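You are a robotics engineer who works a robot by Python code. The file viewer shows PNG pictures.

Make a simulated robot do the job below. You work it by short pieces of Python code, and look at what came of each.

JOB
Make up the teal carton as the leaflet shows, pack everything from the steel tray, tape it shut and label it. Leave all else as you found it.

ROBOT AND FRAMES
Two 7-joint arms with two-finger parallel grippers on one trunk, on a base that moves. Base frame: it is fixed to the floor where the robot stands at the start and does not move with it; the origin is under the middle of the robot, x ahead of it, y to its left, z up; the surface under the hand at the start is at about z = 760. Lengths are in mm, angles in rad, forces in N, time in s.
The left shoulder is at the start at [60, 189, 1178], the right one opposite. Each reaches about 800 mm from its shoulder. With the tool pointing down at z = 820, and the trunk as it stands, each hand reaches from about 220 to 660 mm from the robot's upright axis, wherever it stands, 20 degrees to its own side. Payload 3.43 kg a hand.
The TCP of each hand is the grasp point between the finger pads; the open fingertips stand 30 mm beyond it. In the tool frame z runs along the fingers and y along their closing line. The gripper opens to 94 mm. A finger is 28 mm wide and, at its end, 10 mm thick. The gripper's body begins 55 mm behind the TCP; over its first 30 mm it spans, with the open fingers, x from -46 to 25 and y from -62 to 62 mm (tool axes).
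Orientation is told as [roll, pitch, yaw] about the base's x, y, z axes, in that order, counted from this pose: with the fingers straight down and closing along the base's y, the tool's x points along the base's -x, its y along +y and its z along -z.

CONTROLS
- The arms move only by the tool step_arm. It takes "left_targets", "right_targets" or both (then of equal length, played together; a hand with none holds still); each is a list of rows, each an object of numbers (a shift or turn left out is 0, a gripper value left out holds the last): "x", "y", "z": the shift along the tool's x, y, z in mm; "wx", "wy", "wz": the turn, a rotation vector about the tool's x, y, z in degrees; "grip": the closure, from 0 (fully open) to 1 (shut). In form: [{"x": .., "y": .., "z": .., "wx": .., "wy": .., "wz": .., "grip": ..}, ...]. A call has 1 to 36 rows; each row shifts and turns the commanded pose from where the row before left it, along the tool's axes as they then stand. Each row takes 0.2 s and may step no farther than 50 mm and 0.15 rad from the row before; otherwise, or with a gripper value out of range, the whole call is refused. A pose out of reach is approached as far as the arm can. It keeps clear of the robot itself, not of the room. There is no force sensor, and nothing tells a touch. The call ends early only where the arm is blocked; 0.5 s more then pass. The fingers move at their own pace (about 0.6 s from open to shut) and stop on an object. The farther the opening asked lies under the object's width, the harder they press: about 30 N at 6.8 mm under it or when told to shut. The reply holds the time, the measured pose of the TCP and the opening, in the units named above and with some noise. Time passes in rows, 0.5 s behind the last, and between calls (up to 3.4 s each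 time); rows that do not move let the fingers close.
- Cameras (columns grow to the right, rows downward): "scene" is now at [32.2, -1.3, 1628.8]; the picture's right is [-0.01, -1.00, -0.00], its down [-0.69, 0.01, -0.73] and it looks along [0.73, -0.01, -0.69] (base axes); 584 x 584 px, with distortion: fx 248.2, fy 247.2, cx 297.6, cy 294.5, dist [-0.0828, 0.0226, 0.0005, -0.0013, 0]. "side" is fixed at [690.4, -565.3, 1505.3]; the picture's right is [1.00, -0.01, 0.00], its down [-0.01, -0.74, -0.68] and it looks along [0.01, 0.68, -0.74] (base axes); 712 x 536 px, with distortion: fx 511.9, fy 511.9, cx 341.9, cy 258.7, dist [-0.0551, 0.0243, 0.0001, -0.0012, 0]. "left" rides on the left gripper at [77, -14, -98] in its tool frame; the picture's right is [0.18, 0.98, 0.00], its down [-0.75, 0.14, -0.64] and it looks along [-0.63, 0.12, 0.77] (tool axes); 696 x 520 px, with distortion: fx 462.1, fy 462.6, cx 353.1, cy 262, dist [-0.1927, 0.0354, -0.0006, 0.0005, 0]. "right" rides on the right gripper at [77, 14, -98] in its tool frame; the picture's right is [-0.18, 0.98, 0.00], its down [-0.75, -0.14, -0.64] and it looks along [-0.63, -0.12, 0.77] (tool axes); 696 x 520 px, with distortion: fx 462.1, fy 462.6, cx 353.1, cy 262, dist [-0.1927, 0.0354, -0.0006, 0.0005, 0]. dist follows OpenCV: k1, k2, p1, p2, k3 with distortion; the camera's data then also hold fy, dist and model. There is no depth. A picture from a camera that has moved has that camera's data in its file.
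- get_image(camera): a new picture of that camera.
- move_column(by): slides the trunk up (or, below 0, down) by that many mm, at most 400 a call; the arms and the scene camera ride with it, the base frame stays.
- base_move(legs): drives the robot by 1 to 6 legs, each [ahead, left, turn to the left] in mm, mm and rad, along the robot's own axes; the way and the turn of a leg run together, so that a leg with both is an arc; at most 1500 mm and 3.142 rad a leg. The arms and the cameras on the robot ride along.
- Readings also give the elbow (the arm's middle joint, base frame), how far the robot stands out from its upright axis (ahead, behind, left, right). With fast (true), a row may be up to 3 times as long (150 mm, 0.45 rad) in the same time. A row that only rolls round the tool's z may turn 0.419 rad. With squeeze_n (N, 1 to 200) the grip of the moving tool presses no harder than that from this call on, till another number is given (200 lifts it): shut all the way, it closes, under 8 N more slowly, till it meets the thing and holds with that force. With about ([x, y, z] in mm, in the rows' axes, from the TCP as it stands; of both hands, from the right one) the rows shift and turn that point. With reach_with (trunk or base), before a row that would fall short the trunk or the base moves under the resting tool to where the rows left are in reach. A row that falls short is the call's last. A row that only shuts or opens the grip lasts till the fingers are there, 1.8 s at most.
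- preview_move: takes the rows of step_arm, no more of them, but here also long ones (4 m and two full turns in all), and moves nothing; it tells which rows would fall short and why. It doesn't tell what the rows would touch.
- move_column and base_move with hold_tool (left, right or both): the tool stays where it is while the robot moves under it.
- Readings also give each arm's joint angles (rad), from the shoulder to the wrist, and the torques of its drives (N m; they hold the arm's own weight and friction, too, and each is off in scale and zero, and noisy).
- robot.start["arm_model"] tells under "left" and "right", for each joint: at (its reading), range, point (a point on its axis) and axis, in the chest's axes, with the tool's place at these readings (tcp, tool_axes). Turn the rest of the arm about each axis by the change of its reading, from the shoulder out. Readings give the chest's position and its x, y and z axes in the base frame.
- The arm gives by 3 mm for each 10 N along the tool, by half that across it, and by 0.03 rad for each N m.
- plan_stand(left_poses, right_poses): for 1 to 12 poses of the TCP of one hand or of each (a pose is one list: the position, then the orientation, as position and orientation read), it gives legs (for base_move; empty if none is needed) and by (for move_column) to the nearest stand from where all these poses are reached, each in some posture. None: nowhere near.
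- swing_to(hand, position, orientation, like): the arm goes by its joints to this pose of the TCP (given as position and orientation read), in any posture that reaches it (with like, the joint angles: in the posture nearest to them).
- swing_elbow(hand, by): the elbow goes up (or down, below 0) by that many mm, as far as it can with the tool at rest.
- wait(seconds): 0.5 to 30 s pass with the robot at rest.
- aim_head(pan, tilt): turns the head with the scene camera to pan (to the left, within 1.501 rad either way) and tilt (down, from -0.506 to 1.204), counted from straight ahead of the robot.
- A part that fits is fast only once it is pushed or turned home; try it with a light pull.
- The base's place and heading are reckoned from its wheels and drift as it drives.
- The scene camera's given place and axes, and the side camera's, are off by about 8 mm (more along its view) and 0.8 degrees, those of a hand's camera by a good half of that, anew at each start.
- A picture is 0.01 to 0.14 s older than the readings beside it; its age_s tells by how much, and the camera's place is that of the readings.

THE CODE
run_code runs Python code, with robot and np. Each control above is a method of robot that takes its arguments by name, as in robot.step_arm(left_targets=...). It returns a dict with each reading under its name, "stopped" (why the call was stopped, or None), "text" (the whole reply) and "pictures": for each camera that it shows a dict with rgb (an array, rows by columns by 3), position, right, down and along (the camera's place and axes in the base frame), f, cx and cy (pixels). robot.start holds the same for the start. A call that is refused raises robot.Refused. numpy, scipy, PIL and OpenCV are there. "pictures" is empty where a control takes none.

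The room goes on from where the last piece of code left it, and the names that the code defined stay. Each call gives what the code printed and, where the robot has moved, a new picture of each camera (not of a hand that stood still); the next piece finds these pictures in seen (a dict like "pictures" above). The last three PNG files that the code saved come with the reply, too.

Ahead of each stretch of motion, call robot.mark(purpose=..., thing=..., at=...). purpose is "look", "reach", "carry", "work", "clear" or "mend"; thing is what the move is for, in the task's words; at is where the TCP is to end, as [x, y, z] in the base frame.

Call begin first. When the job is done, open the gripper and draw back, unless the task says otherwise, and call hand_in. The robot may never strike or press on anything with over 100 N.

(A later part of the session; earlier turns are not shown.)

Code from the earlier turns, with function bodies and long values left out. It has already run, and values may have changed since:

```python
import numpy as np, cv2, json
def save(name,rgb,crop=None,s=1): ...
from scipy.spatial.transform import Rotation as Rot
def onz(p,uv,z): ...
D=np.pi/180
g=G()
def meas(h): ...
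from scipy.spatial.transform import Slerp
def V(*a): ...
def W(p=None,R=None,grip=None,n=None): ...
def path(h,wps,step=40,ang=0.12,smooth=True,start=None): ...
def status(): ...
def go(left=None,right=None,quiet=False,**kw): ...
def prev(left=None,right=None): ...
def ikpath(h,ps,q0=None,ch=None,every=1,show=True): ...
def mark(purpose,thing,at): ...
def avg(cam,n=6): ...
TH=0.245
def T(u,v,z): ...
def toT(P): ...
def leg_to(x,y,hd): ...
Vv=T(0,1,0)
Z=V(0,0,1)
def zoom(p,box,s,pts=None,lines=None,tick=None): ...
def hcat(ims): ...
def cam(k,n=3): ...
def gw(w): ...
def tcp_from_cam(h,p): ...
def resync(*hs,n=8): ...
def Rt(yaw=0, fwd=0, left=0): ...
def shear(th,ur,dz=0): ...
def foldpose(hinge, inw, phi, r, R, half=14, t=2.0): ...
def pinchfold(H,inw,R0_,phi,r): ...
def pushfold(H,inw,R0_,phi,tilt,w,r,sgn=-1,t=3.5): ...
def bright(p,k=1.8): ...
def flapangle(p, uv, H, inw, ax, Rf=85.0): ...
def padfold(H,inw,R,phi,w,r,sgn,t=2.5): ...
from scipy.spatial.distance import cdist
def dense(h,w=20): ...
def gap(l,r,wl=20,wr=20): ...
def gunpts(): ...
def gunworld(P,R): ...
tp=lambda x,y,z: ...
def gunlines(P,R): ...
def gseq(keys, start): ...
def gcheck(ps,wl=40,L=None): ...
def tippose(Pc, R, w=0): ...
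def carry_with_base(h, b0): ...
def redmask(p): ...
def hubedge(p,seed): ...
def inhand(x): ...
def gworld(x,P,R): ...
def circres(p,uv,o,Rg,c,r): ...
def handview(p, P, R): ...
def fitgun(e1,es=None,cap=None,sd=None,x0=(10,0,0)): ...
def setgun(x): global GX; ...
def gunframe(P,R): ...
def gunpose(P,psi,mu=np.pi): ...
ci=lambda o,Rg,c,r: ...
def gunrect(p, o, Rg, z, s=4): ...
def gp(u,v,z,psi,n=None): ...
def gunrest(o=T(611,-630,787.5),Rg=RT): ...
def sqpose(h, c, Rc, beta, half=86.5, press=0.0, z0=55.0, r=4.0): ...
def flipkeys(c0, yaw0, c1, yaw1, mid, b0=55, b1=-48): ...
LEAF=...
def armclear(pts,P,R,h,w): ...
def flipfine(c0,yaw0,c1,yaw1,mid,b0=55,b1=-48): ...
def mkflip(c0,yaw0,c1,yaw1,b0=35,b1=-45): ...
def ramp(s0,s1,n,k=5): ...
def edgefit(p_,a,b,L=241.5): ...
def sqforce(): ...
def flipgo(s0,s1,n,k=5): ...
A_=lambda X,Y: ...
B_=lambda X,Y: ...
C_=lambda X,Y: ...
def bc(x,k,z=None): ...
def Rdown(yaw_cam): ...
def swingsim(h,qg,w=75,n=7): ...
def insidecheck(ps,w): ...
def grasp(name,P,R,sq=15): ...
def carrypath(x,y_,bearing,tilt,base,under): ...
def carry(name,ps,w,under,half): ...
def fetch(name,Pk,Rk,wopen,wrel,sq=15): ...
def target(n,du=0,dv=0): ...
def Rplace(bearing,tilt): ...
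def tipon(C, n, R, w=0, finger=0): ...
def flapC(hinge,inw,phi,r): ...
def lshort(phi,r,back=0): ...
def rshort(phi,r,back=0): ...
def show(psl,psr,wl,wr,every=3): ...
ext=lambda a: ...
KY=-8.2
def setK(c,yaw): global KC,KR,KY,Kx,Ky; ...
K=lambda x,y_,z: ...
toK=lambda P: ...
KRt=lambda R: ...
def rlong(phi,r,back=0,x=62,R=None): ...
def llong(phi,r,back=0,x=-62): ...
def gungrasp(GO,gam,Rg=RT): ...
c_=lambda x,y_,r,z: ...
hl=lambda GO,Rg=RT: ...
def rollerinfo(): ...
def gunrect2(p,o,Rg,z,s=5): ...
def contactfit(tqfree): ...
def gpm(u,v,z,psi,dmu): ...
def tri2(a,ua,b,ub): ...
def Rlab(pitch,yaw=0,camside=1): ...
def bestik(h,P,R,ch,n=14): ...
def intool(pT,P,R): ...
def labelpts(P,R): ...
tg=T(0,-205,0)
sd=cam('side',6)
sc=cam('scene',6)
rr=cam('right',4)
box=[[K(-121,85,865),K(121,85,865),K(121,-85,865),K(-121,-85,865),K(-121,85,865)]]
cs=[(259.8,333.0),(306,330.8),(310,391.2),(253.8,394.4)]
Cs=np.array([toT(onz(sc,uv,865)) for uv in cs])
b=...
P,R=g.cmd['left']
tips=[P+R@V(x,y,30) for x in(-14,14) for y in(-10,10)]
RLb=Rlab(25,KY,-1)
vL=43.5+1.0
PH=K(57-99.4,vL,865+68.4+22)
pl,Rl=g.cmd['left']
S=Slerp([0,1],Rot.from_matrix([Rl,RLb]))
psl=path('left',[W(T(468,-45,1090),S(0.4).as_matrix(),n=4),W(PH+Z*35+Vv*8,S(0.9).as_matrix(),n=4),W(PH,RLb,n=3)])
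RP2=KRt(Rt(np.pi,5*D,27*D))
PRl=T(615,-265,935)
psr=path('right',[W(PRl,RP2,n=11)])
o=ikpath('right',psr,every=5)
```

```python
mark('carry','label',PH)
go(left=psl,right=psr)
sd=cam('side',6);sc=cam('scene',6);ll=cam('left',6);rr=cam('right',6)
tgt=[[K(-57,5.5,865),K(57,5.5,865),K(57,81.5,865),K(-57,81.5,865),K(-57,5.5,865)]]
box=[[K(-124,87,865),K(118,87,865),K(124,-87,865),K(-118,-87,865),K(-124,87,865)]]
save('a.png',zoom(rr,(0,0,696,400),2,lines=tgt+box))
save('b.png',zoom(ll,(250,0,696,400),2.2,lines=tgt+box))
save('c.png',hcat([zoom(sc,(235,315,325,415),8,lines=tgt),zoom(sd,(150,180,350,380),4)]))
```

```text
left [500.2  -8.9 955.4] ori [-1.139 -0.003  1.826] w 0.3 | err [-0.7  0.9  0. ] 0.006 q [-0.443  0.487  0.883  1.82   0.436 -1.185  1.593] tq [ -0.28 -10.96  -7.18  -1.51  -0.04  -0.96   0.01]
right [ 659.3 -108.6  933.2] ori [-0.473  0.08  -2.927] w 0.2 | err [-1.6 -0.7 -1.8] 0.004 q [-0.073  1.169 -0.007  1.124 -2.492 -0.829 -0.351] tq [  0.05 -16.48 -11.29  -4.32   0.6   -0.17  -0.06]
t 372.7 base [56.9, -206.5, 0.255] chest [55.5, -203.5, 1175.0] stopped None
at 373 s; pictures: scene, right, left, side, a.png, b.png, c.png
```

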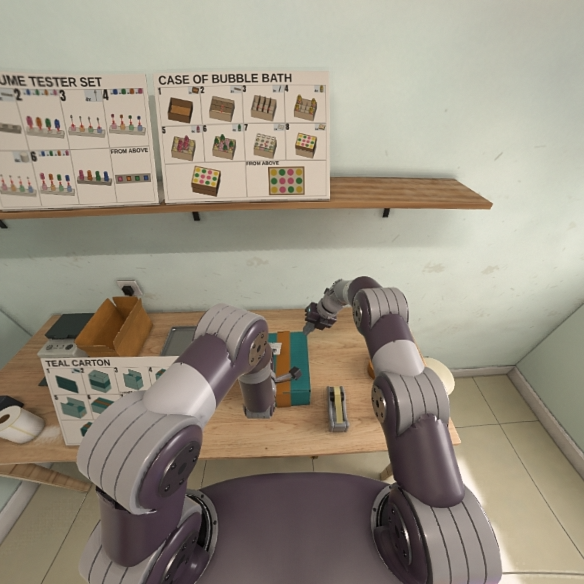

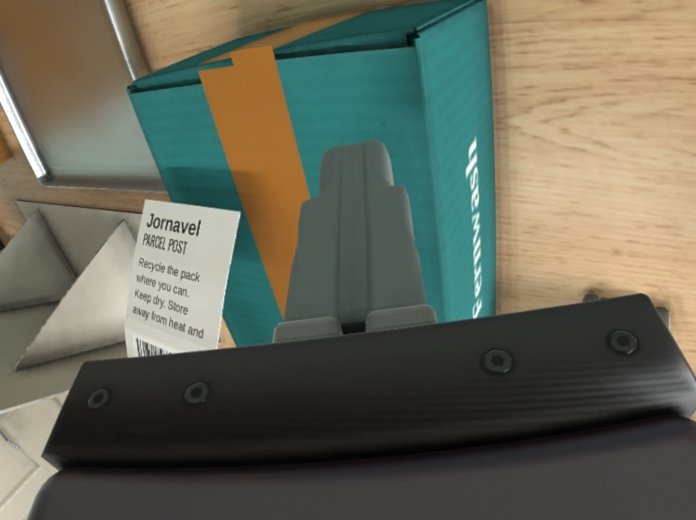

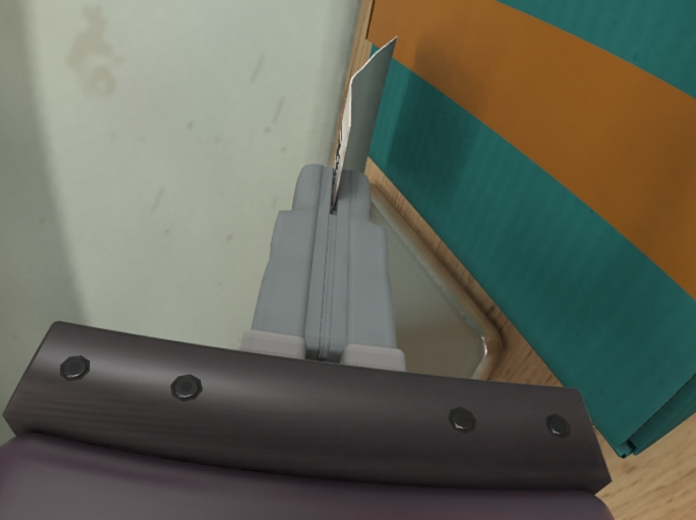

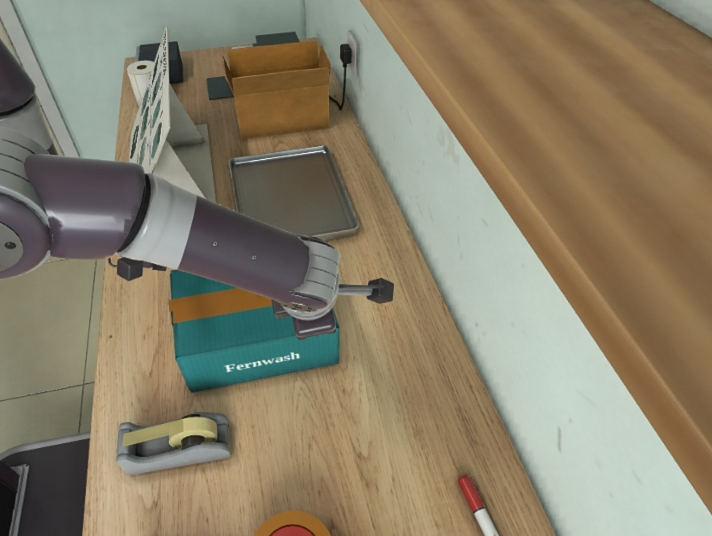

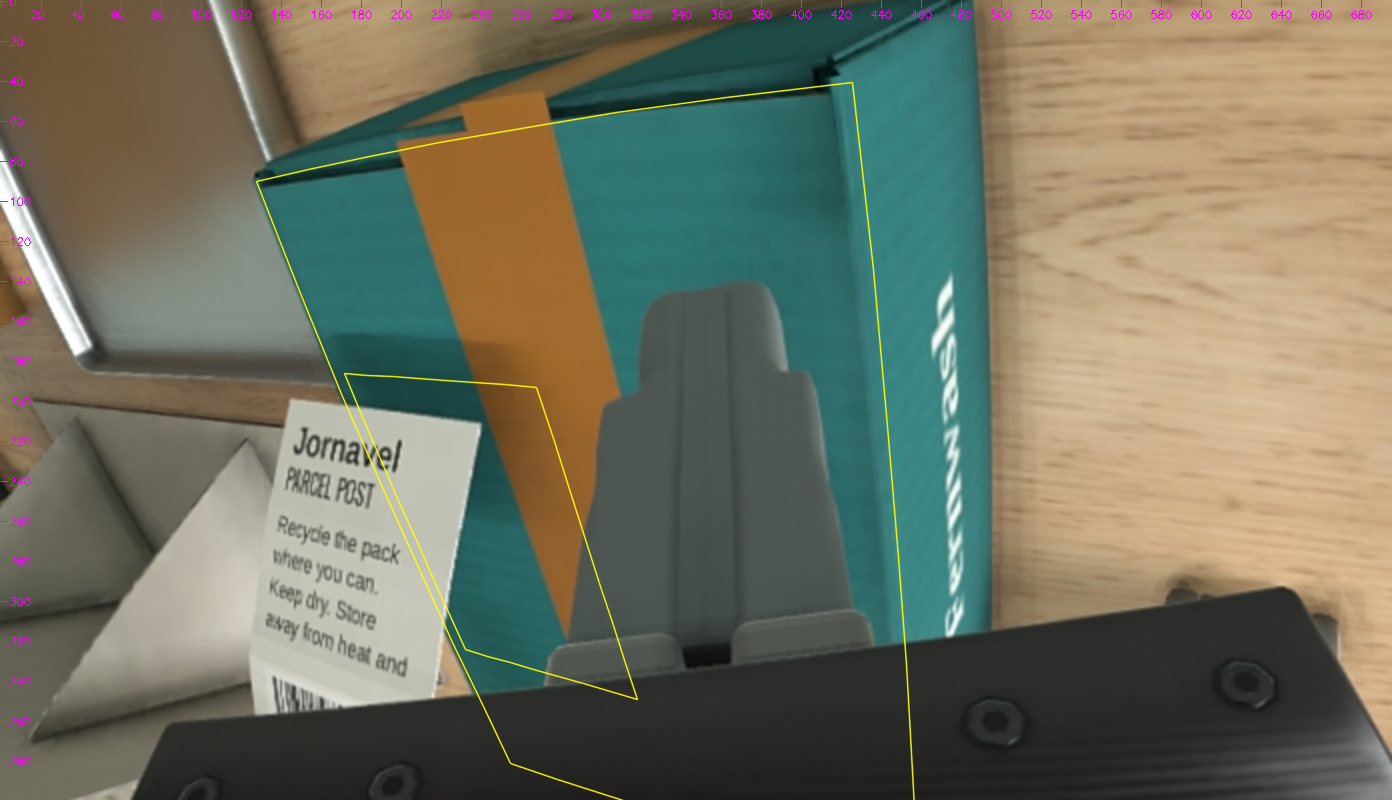

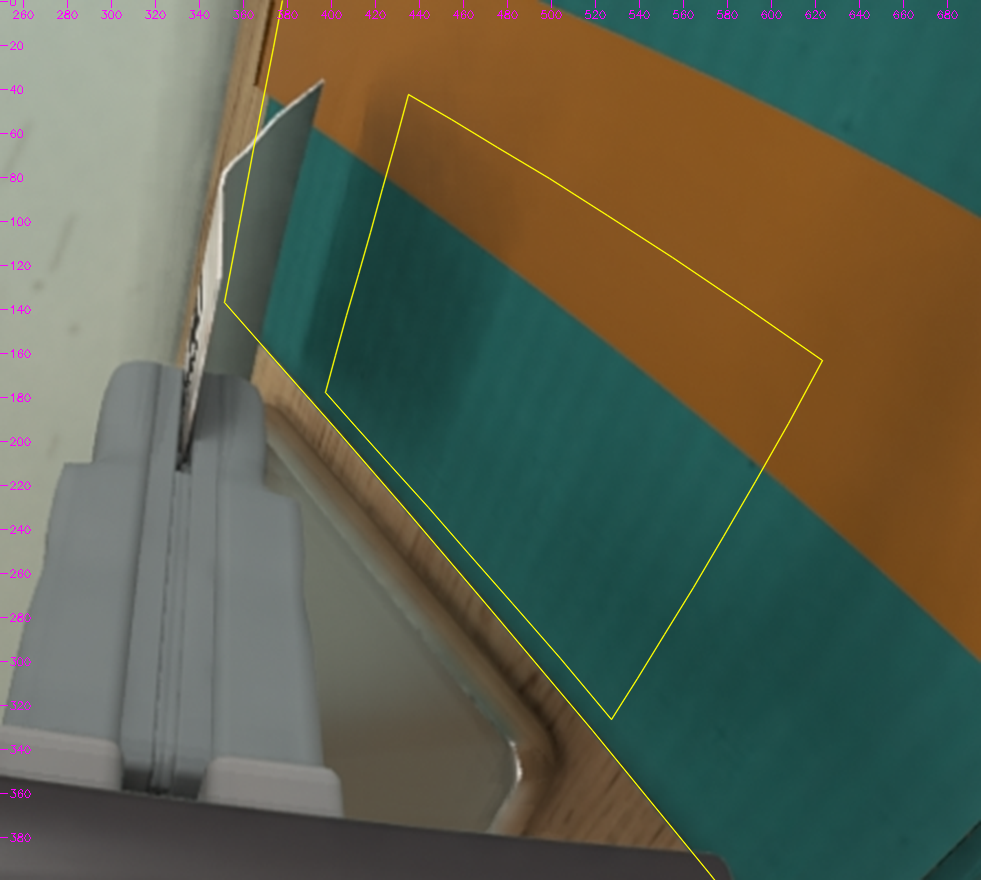

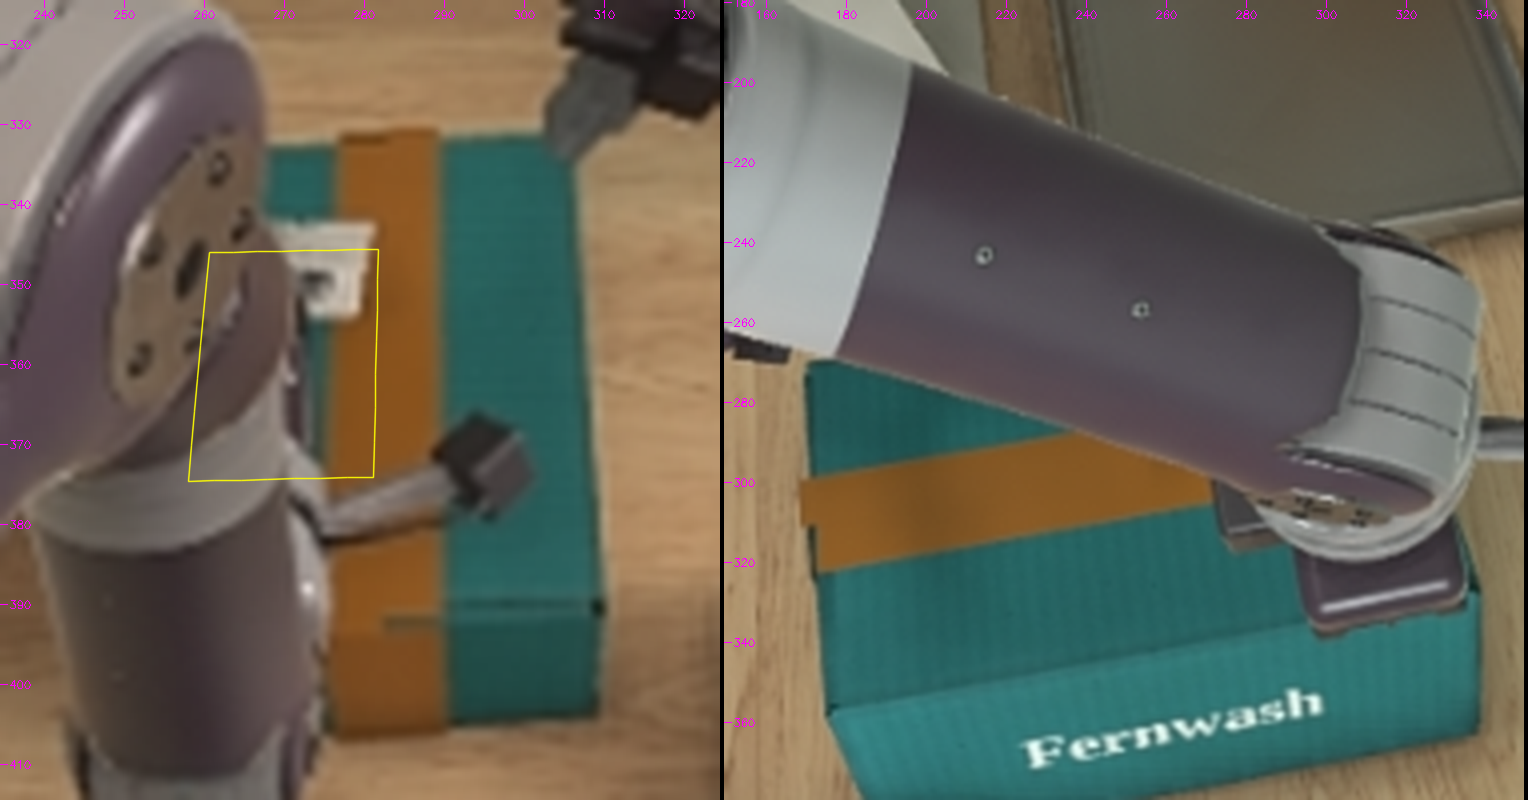

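```python
def kk(p): return toK(T(*p)).round(1)
p,e=tri2(ll,(397,36),rr,(240,211.3));print('label far right',kk(p),e);zf=p[2]
print('label far left',toK(onz(rr,(144.7,199.5),zf)).round(1))
for nm,c,uvs in[('tape left edge R',rr,[(198.5,71),(232,170),(284,315)]),('tape right edge R',rr,[(272,46),(290,125),(309,195)]),('left edge R',rr,[(129,92),(165,175),(179,203),(236,344)]),('right edge R',rr,[(415,47),(428,160),(441,310)]),
   ('tape left edge L',ll,[(395,59),(500,134),(595,212),(693,299)]),('tape right edge L',ll,[(497,0),(600,47),(693,97)]),('left edge L',ll,[(370,156),(450,247),(560,374),(622,456)]),('near end L',ll,[(625,444),(693,372)]),('far end R',rr,[(132,92),(300,57),(410,45)])]:
    print(nm,[toK(onz(c,uv,865.5)).round(1)[:2].tolist() for uv in uvs])
P,R=tcp_from_cam('left',avg('left',8));print('tcp',toK(P).round(1),'cmd',toK(g.cmd['left'][0]).round(1),KR.T@R)
save('a.png',hcat([zoom(rr,(110,30,300,240),4.5),zoom(ll,(340,10,440,120),8.6)]))
```

```text
label far right [ 58.7   5.5 886.1] 1.2
label far left [ 59.8  81.  886.1]
tape left edge R [[121.9, 25.3], [69.5, 24.8], [-31.7, 24.3]]
tape right edge R [[128.0, -21.5], [93.2, -20.3], [58.0, -20.7]]
left edge R [[116.8, 85.5], [64.7, 82.7], [45.5, 80.4], [-79.3, 87.3]]
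right edge R [[122.1, -83.0], [78.6, -82.9], [-0.4, -82.1]]
tape left edge L [[87.3, 24.4], [-3.1, 23.9], [-56.9, 24.6], [-99.8, 24.6]]
tape right edge L [[23.8, -23.1], [-30.9, -22.9], [-67.3, -22.8]]
left edge L [[89.1, 85.5], [-0.4, 85.4], [-80.4, 84.0], [-118.1, 85.3]]
near end L [[-115.6, 80.8], [-114.1, 41.7]]
far end R [[116.5, 82.8], [122.2, -34.0], [122.9, -81.3]]
tcp [-40.9  44.4 954.3] cmd [-42.4  44.5 955.4] [[-0.002 -0.419  0.908]
 [-1.     0.001 -0.002]
 [-0.    -0.908 -0.419]]
at 373 s; pictures: a.png
```

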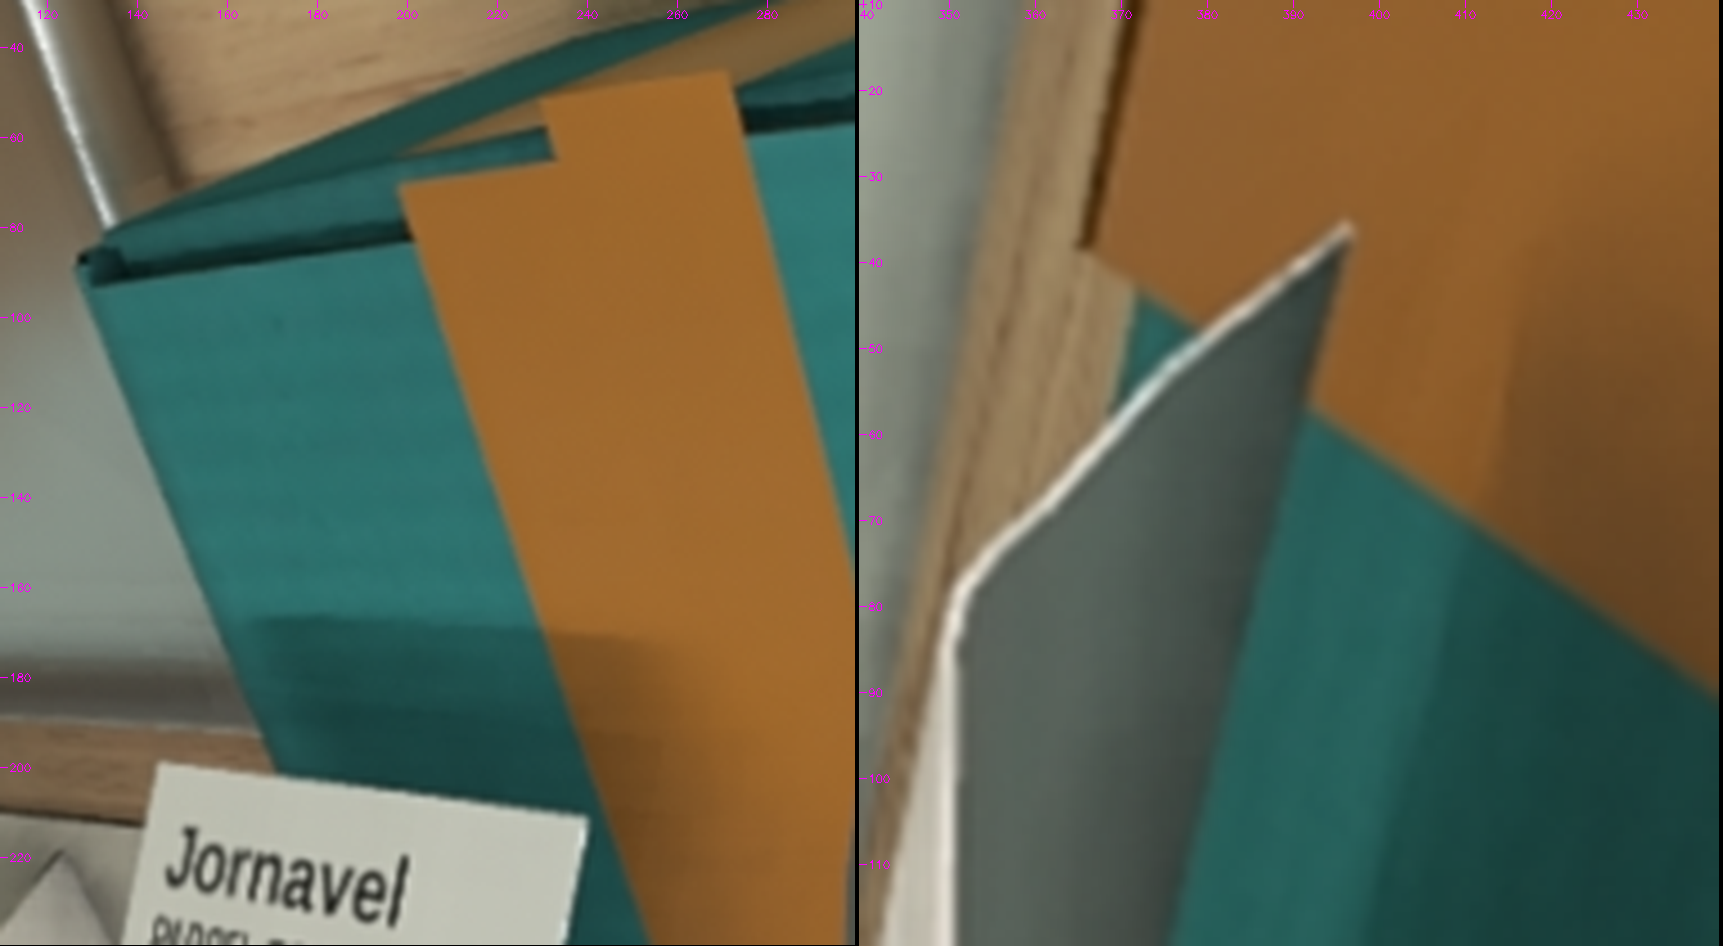

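```python
dc=KR@V(-1.5,0.2,1.0)
lay=[K(-41.9,44.5,943),K(-41.9,44.5,934),K(-49.9,44.5,923.2),K(-55.1,44.5,913.2),K(-58.5,44.5,902.2),K(-60.0,44.5,895.5),K(-60.2,44.5,893)]
psl=[(p+dc,RLb,None) for p in lay]
RP3=KRt(Rt(np.pi,0,22*D))
PRh=tippose(K(40,36,892),RP3)
psr=path('right',[W(PRh+Z*22-Ky*35+Kx*22,RP3,n=4),W(PRh,RP3,n=3)])
print([round(gap(a,b,0,0)) for a,b in zip(psl,psr)]);o=ikpath('right',psr,every=3);prev(left=psl,right=psr)
H=np.array([toK(p) for p in psl[-1][0]+dense('left',0)@RLb.T]);m=H[:,0]>-128;print('left hand lowest over carton',H[m][H[m][:,2].argmin()].round(1),H[H[:,2].argmin()].round(1))
mark('carry','label',psl[-1][0])
go(left=psl,right=psr)
ll=cam('left',6);rr=cam('right',6)
setK(toT(K(1.2,1.0,865))[:2],0.7)
tgt=[[K(-57,4.5,865.5),K(57,4.5,865.5),K(57,80.5,865.5),K(-57,80.5,865.5),K(-57,4.5,865.5)]]
save('a.png',zoom(rr,(100,0,600,400),2.2,lines=tgt))
save('b.png',zoom(ll,(200,0,600,400),2.2,lines=tgt))
```

```text
[111, 91, 82, 75, 71, 65, 56]
0 [649. -86. 941.] [-0.122  1.172 -0.024  1.109 -2.544 -0.85  -0.261] 0.0 0.0 elbow [ 444. -260. 1270.]
3 [616. -36. 946.] [-0.25   1.186 -0.052  1.079 -2.655 -0.89  -0.058] 0.0 0.0 elbow [ 427. -225. 1270.]
6 [586.  -8. 924.] [-0.324  1.178 -0.016  1.134 -2.618 -0.791 -0.044] 0.0 0.0 elbow [ 416. -205. 1267.]
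7 rows: every row is in reach
left hand lowest over carton [-39.6  58.7 870.4] [-39.6  58.7 870.4]
left [480.5 -13.  895.5] ori [-1.139 -0.001  1.826] w 0.3 | err [-1.7  1.5  1.5] 0.005 q [-0.48   0.672  0.965  1.688  0.452 -1.306  1.658] tq [  0.03 -11.18  -6.45  -0.9    0.06  -0.82  -0.04]
right [584.9  -7.1 921.1] ori [-0.382 -0.002 -2.883] w 0.2 | err [-0.7  0.8 -2.5] 0.003 q [-0.328  1.168  0.002  1.134 -2.616 -0.782 -0.045] tq [ -0.07 -16.34 -11.21  -4.04   0.48  -0.14  -0.07]
t 374.6 base [56.9, -206.5, 0.255] chest [55.2, -203.2, 1175.0] stopped None
at 375 s; pictures: scene, right, left, side, a.png, b.png
```

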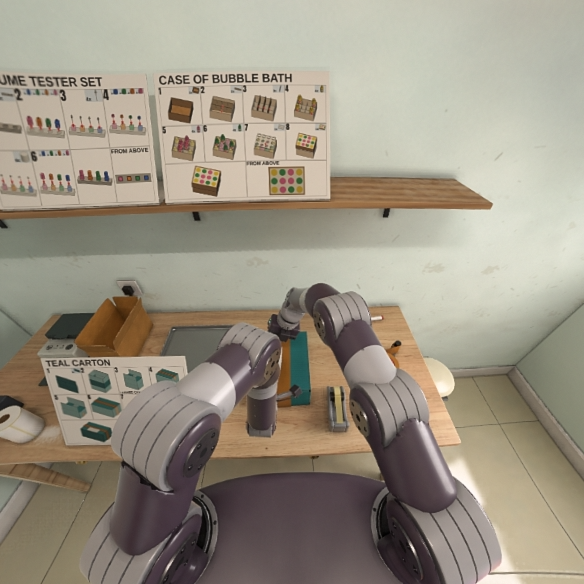

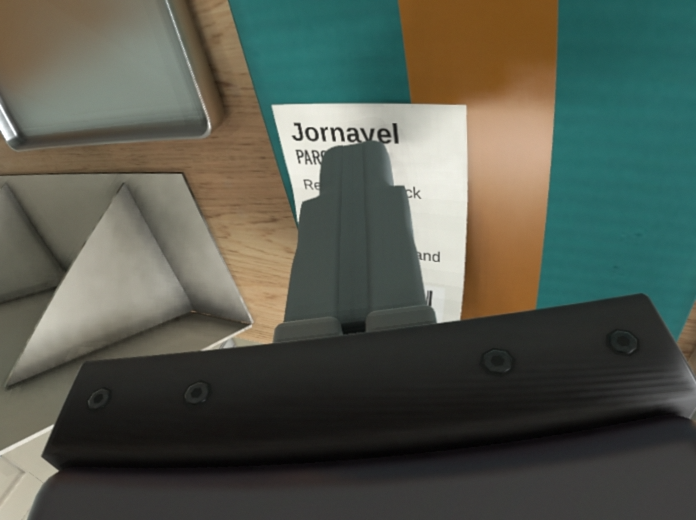

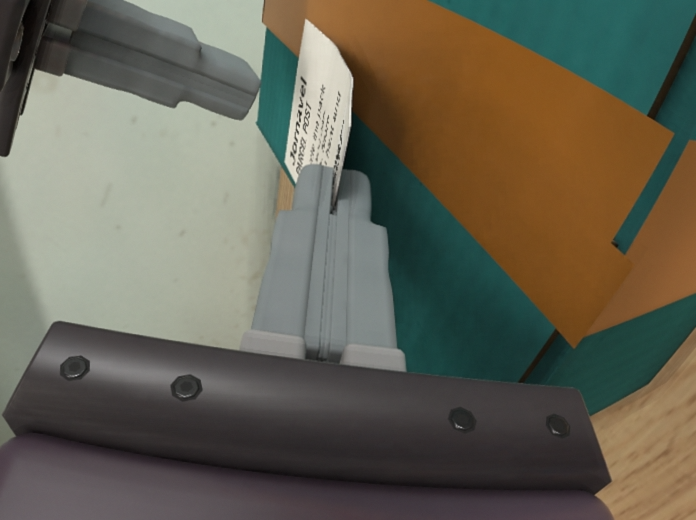

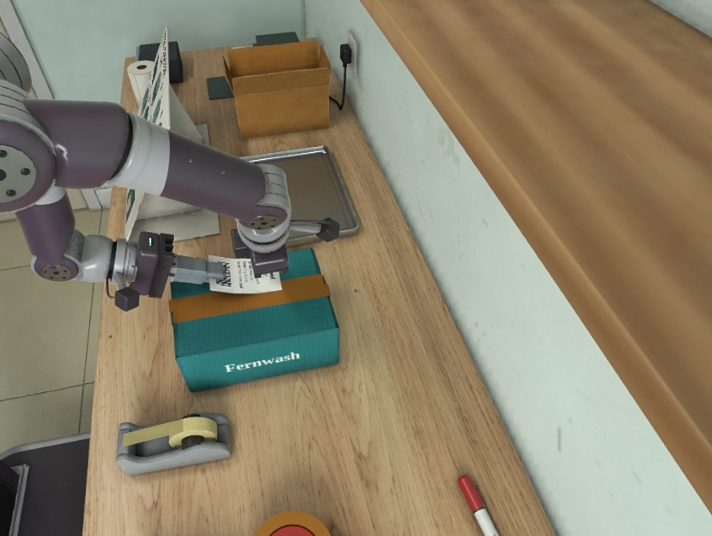

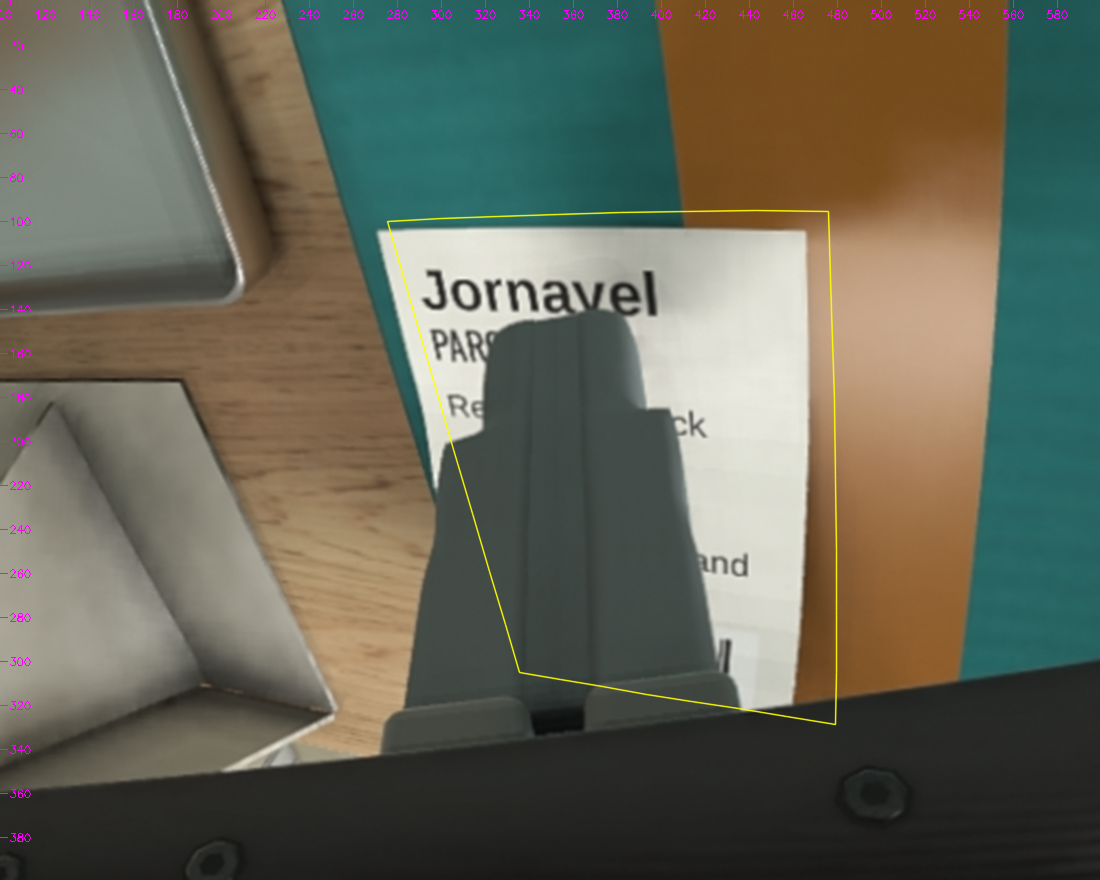

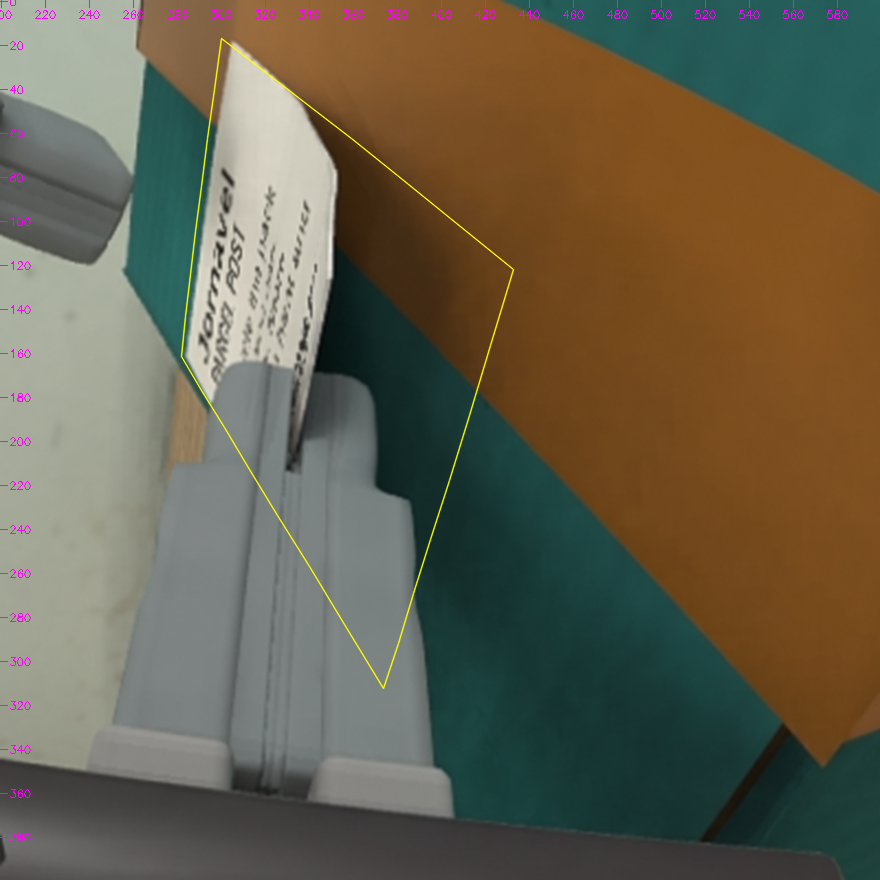

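```python
resync('right');tqR0=np.array(g.r['right_joint torques'])
PRp=tippose(K(37,43,861),RP3)
mark('work','press the label on',PRp)
go(right=path('right',[W(PRp+Z*9,RP3,n=2),W(PRp,RP3,n=2)]))
def info(h):
    P,R=tcp_from_cam(h,avg(h,8));print(h,'K',toK(P).round(1),'err',(KR.T@(P-g.cmd[h][0])).round(1),(KR.T@Rot.from_matrix(R@g.cmd[h][1].T).as_rotvec()).round(3))
info('right');info('left');print(np.array(g.r['right_joint torques'])-tqR0)
ll=cam('left',6);rr=cam('right',6)
save('b.png',zoom(ll,(200,0,500,260),3,lines=tgt))
```

```text
left [480.6 -13.  895.9] ori [-1.141 -0.002  1.825] w 0.3 | err [-1.6  1.5  1.9] 0.007 q [-0.478  0.674  0.963  1.684  0.452 -1.304  1.655] tq [ -0.53 -10.5   -5.84  -0.64   0.1   -0.78   0.09]
right [579.9  -0.5 894.6] ori [-0.385  0.001 -2.884] w 0.2 | err [-1.9  0.2  2. ] 0.001 q [-0.34   1.222  0.012  1.1   -2.597 -0.75  -0.058] tq [  0.1  -12.72  -8.89  -3.42   0.04   0.14   0.  ]
t 375.6 base [56.9, -206.5, 0.255] chest [55.3, -205.9, 1175.1] stopped None
right K [ 34.5  33.  896.6] err [-2.5  1.2  4. ] [ 0.001 -0.002  0.003]
left K [-64.   43.5 896.6] err [-1.1 -0.2  2.6] [ 0.004 -0.007 -0.001]
[ 0.17  3.62  2.32  0.62 -0.44  0.28  0.07]
at 376 s; pictures: scene, right, side, b.png
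```

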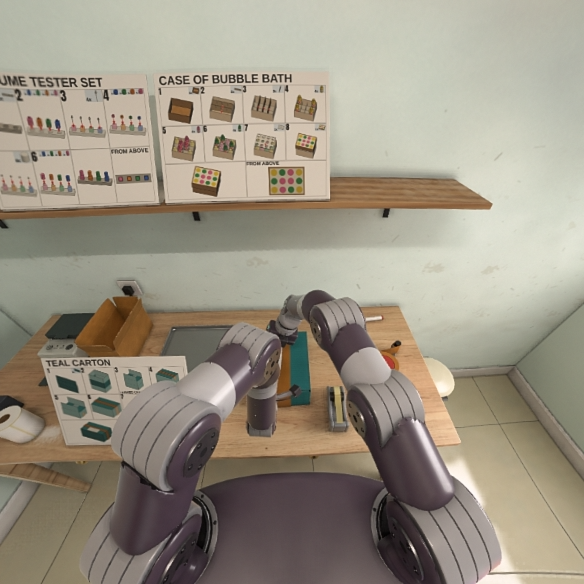

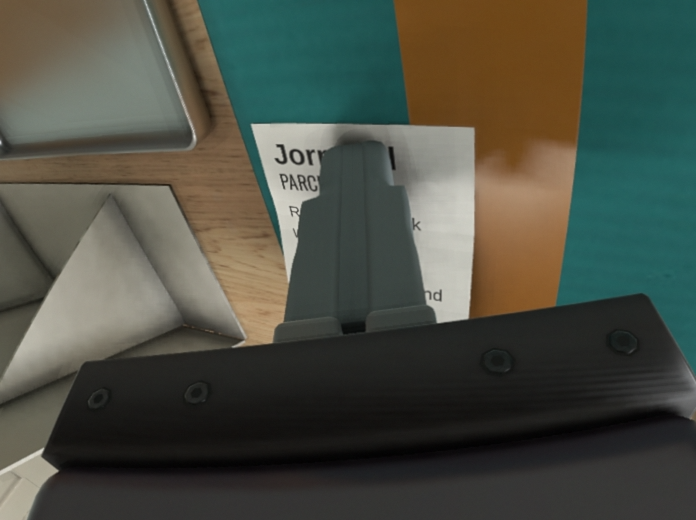

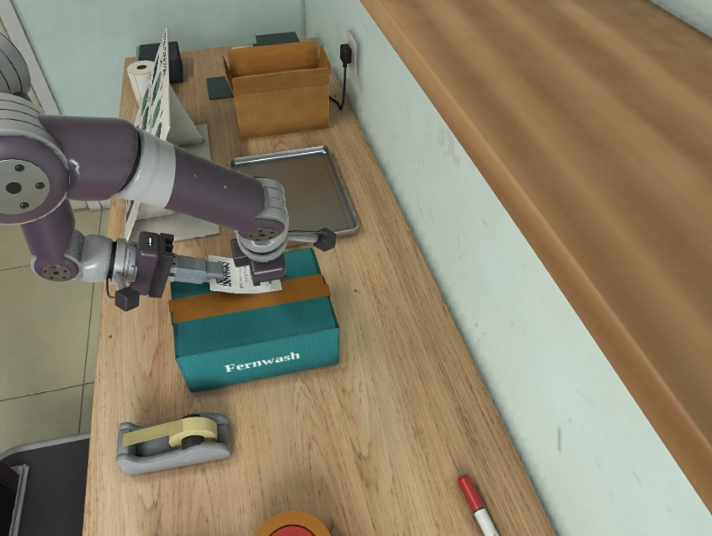

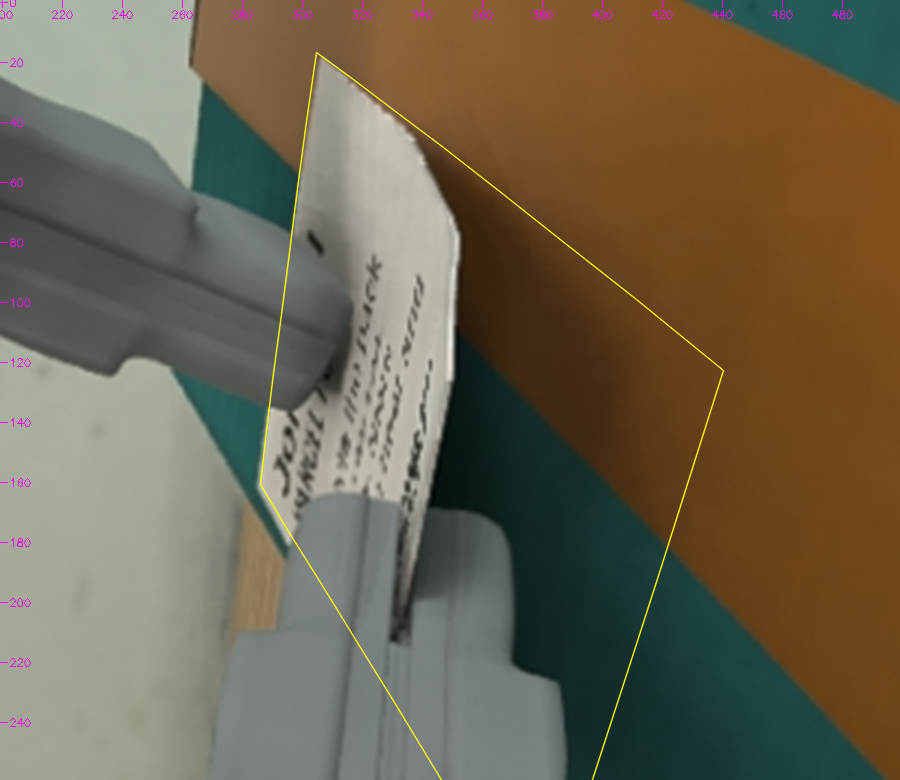

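```python
pl,Rl=g.cmd['left']
psl=[(pl+Z*0.5,Rl,gw(10))]+path('left',[W(pl-Kx*14+Z*3,Rl,n=2),W(pl-Kx*42+Z*9,Rl,n=3)])
mark('clear','label',psl[-1][0])
go(left=psl[:1],quiet=True);go(left=psl[1:])
ll=cam('left',6);rr=cam('right',6);sd=cam('side',6)
save('b.png',hcat([zoom(ll,(200,0,500,260),3,lines=tgt),zoom(sd,(160,230,320,330),7.8)]))
```

```text
left [439.5 -24.3 905. ] ori [-1.138 -0.001  1.825] w 10.4 | err [-2.1  0.9  2. ] 0.005 q [-0.569  0.604  1.031  1.789  0.525 -1.377  1.726] tq [-0.32 -9.16 -5.93 -0.42  0.13 -0.89 -0.02]
right [579.8  -0.5 894.2] ori [-0.385 -0.001 -2.884] w 0.2 | err [-2.   0.2  1.6] 0.001 q [-0.34   1.223  0.012  1.096 -2.597 -0.754 -0.058] tq [  0.27 -13.35  -8.86  -3.35   0.03   0.3   -0.01]
t 377.8 base [56.9, -206.5, 0.255] chest [55.0, -205.9, 1174.9] stopped None
at 378 s; pictures: scene, left, side
```

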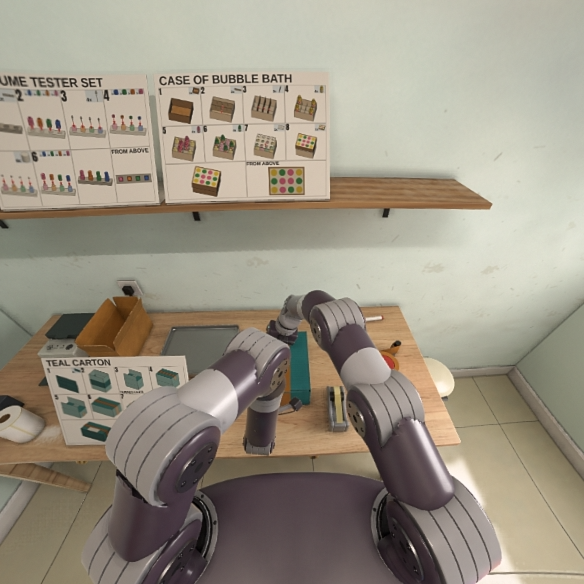

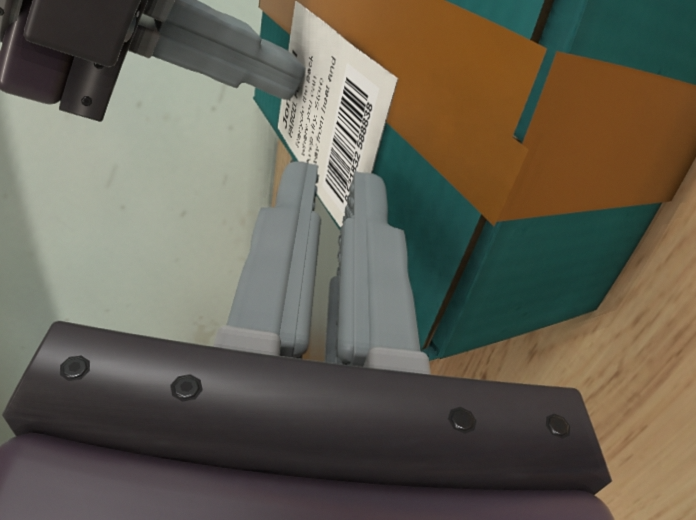

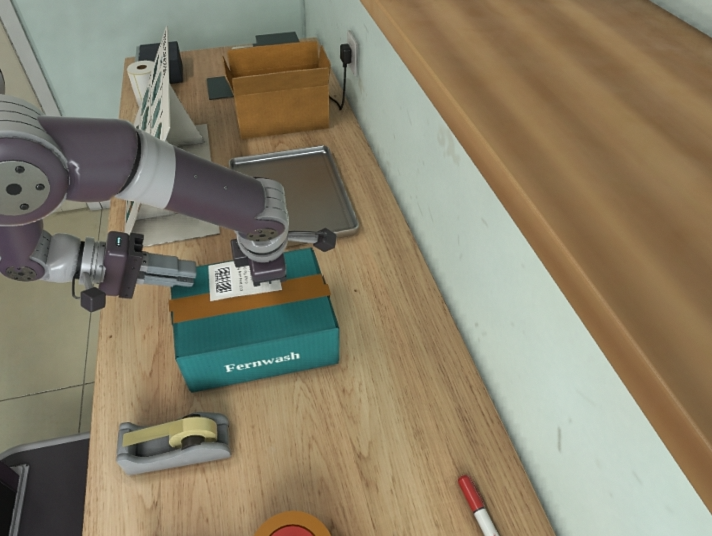

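```python
resync('left');tqL0=np.array(g.r['left_joint torques'])
Pl=tippose(K(-85,45,861),RLb)
psl=path('left',[W(Pl+Z*7,RLb,1.0,n=2),W(Pl,RLb,n=2)])
mark('work','press the label on',tippose(K(-42,49,860),RP3))
go(left=psl,quiet=True);info('left');print(np.array(g.r['left_joint torques'])-tqL0)
psr=path('right',[W(tippose(K(39,46,860),RP3),RP3,n=1),W(tippose(K(-40,49,860),RP3),RP3,n=6)])
print([round(gap(meas('left'),x,0,0)) for x in psr])
if min(gap(meas('left'),x,0,0) for x in psr)>15:
    go(right=psr);info('right');print(np.array(g.r['right_joint torques'])-tqR0)
ll=cam('left',6);rr=cam('right',6);sd=cam('side',6)
save('a.png',zoom(sd,(160,230,340,330),6))
save('c.png',zoom(rr,(150,0,600,340),2,lines=tgt))
```

```text
left K [-111.5   45.2  883.7] err [0.7 0.2 1. ] [ 0.001 -0.009 -0.003]
[-0.71  2.43  2.96  0.84 -0.47  1.52  0.08]
[95, 93, 88, 80, 70, 50, 26]
left [433.9 -24.  885.2] ori [-1.145  0.     1.827] w 0.0 | err [-0.3  1.8  2.5] 0.011 q [-0.585  0.681  1.059  1.721  0.538 -1.415  1.749] tq [-0.18 -7.37 -3.75  0.46 -0.25  0.79  0.03]
right [508.5 -13.6 897.4] ori [-0.384  0.013 -2.886] w 0.2 | err [2.7 0.9 5.8] 0.013 q [-0.407  0.969  0.182  1.435 -2.377 -0.515 -0.265] tq [ -1.6  -10.13  -5.75  -0.16  -0.1   -1.28  -0.04]
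t 380.7 base [56.9, -206.5, 0.255] chest [54.6, -204.0, 1174.3] stopped None
right K [-36.1  38.9 896.6] err [3.9 1.1 5. ] [ 0.003 -0.009 -0.002]
[-1.53  6.21  5.46  3.88 -0.58 -1.14  0.03]
at 381 s; pictures: scene, right, left, side, a.png, c.png
```

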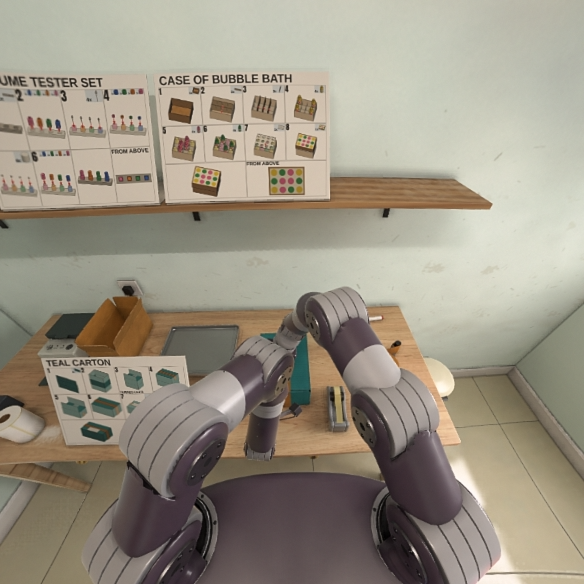

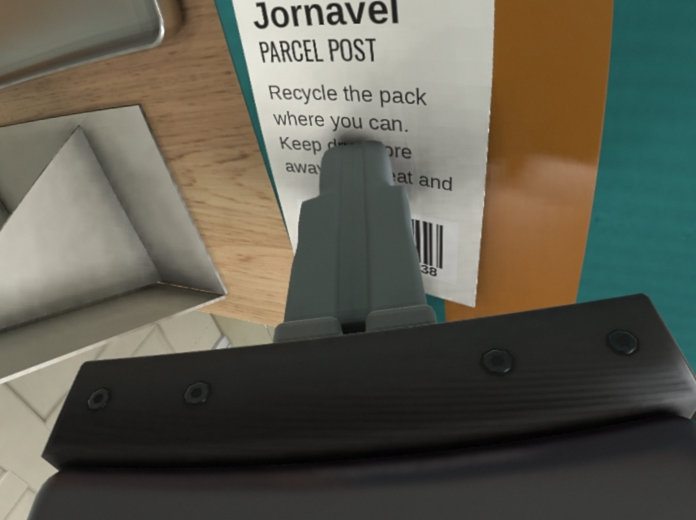

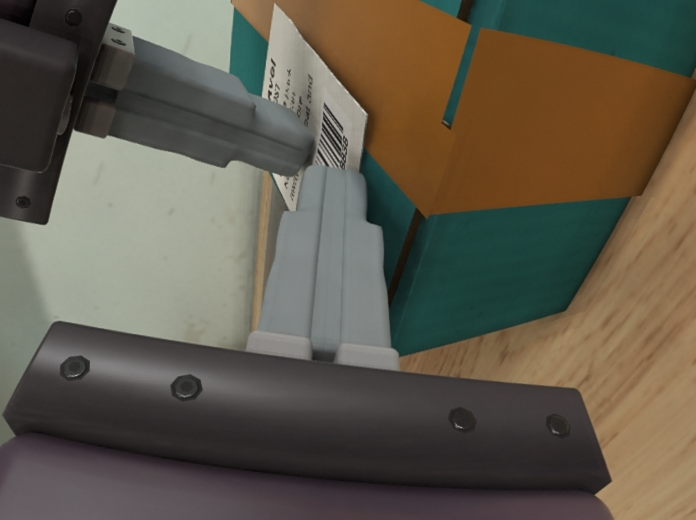

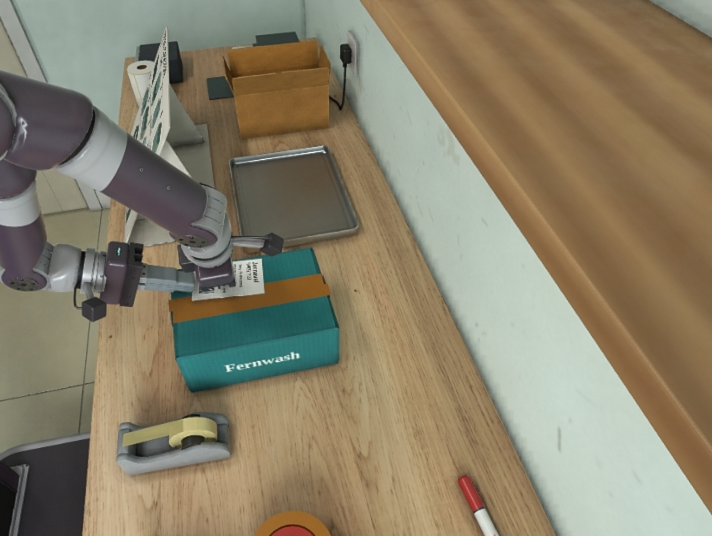

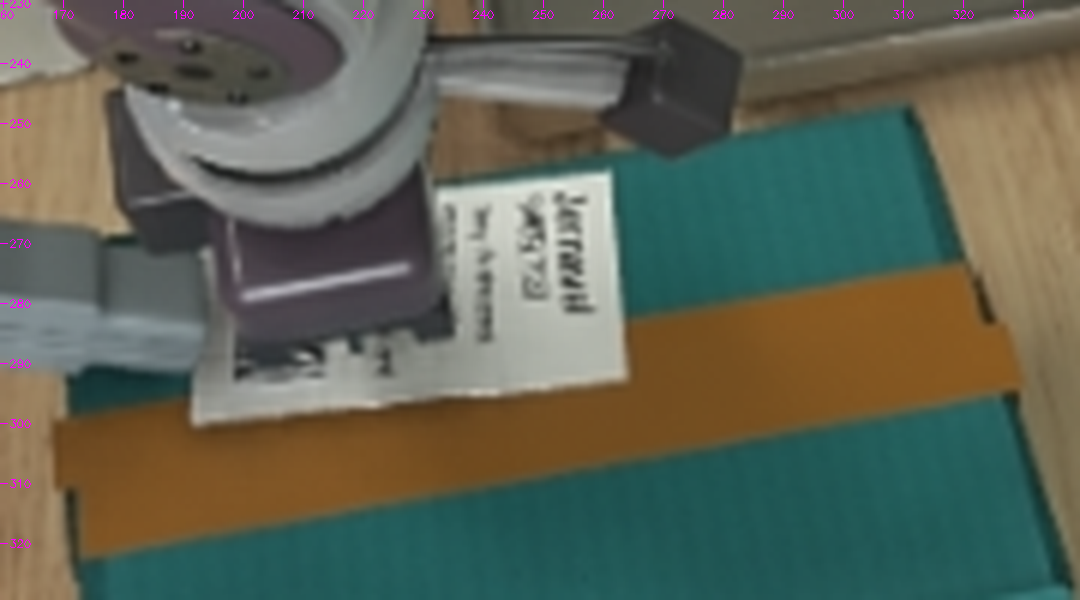

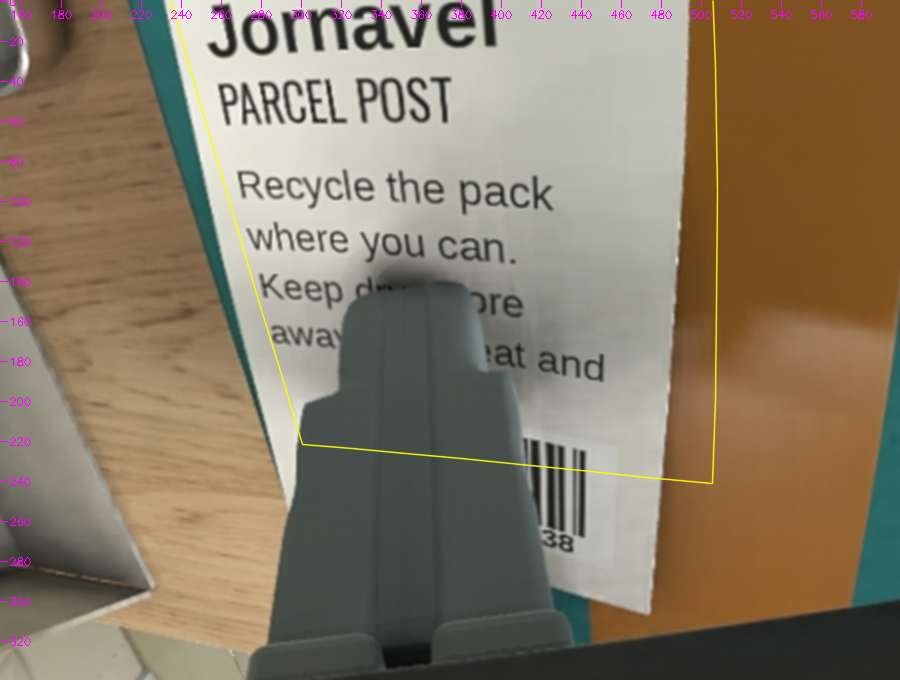

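```python
print('side corners',[toK(onz(sd,uv,866)).round(1)[:2].tolist() for uv in[(261.3,257.8),(264,292.7),(191.3,300.5)]],'carton',[toK(onz(sd,uv,865)).round(1)[:2].tolist() for uv in[(311.5,247),(175,358.5),(338.5,327.5)]])
print('rcam',[toK(onz(rr,uv,866)).round(1)[:2].tolist() for uv in[(474.5,306),(493,5),(233,2),(270,200),(293,250)]],'carton edge',[toK(onz(rr,uv,865.5)).round(1)[:2].tolist() for uv in[(214,2),(256,140),(280,210)]],'tape',[toK(onz(rr,uv,866)).round(1)[:2].tolist() for uv in[(445,312),(577,300),(610,10)]])
print('lcam',[toK(onz(ll,uv,866)).round(1)[:2].tolist() for uv in[(368,116),(274.5,3),(263,140)]])
save('a.png',zoom(ll,(230,0,430,230),4.5))
```

```text
side corners [[24.2, 70.2], [17.1, -5.9], [-96.6, 6.5]] carton [[112.3, 75.1], [-126.3, -94.2], [115.8, -99.4]]
rcam [[-88.8, 14.7], [15.2, 7.5], [23.7, 81.0], [-47.6, 90.9], [-71.9, 88.0]] carton edge [[24.8, 88.3], [-22.6, 88.7], [-52.4, 88.2]] tape [[-94.6, 26.3], [-78.7, -20.9], [13.9, -19.5]]
lcam [[-88.2, 11.8], [15.5, 1.9], [11.2, 69.7]]
at 381 s; pictures: a.png
```

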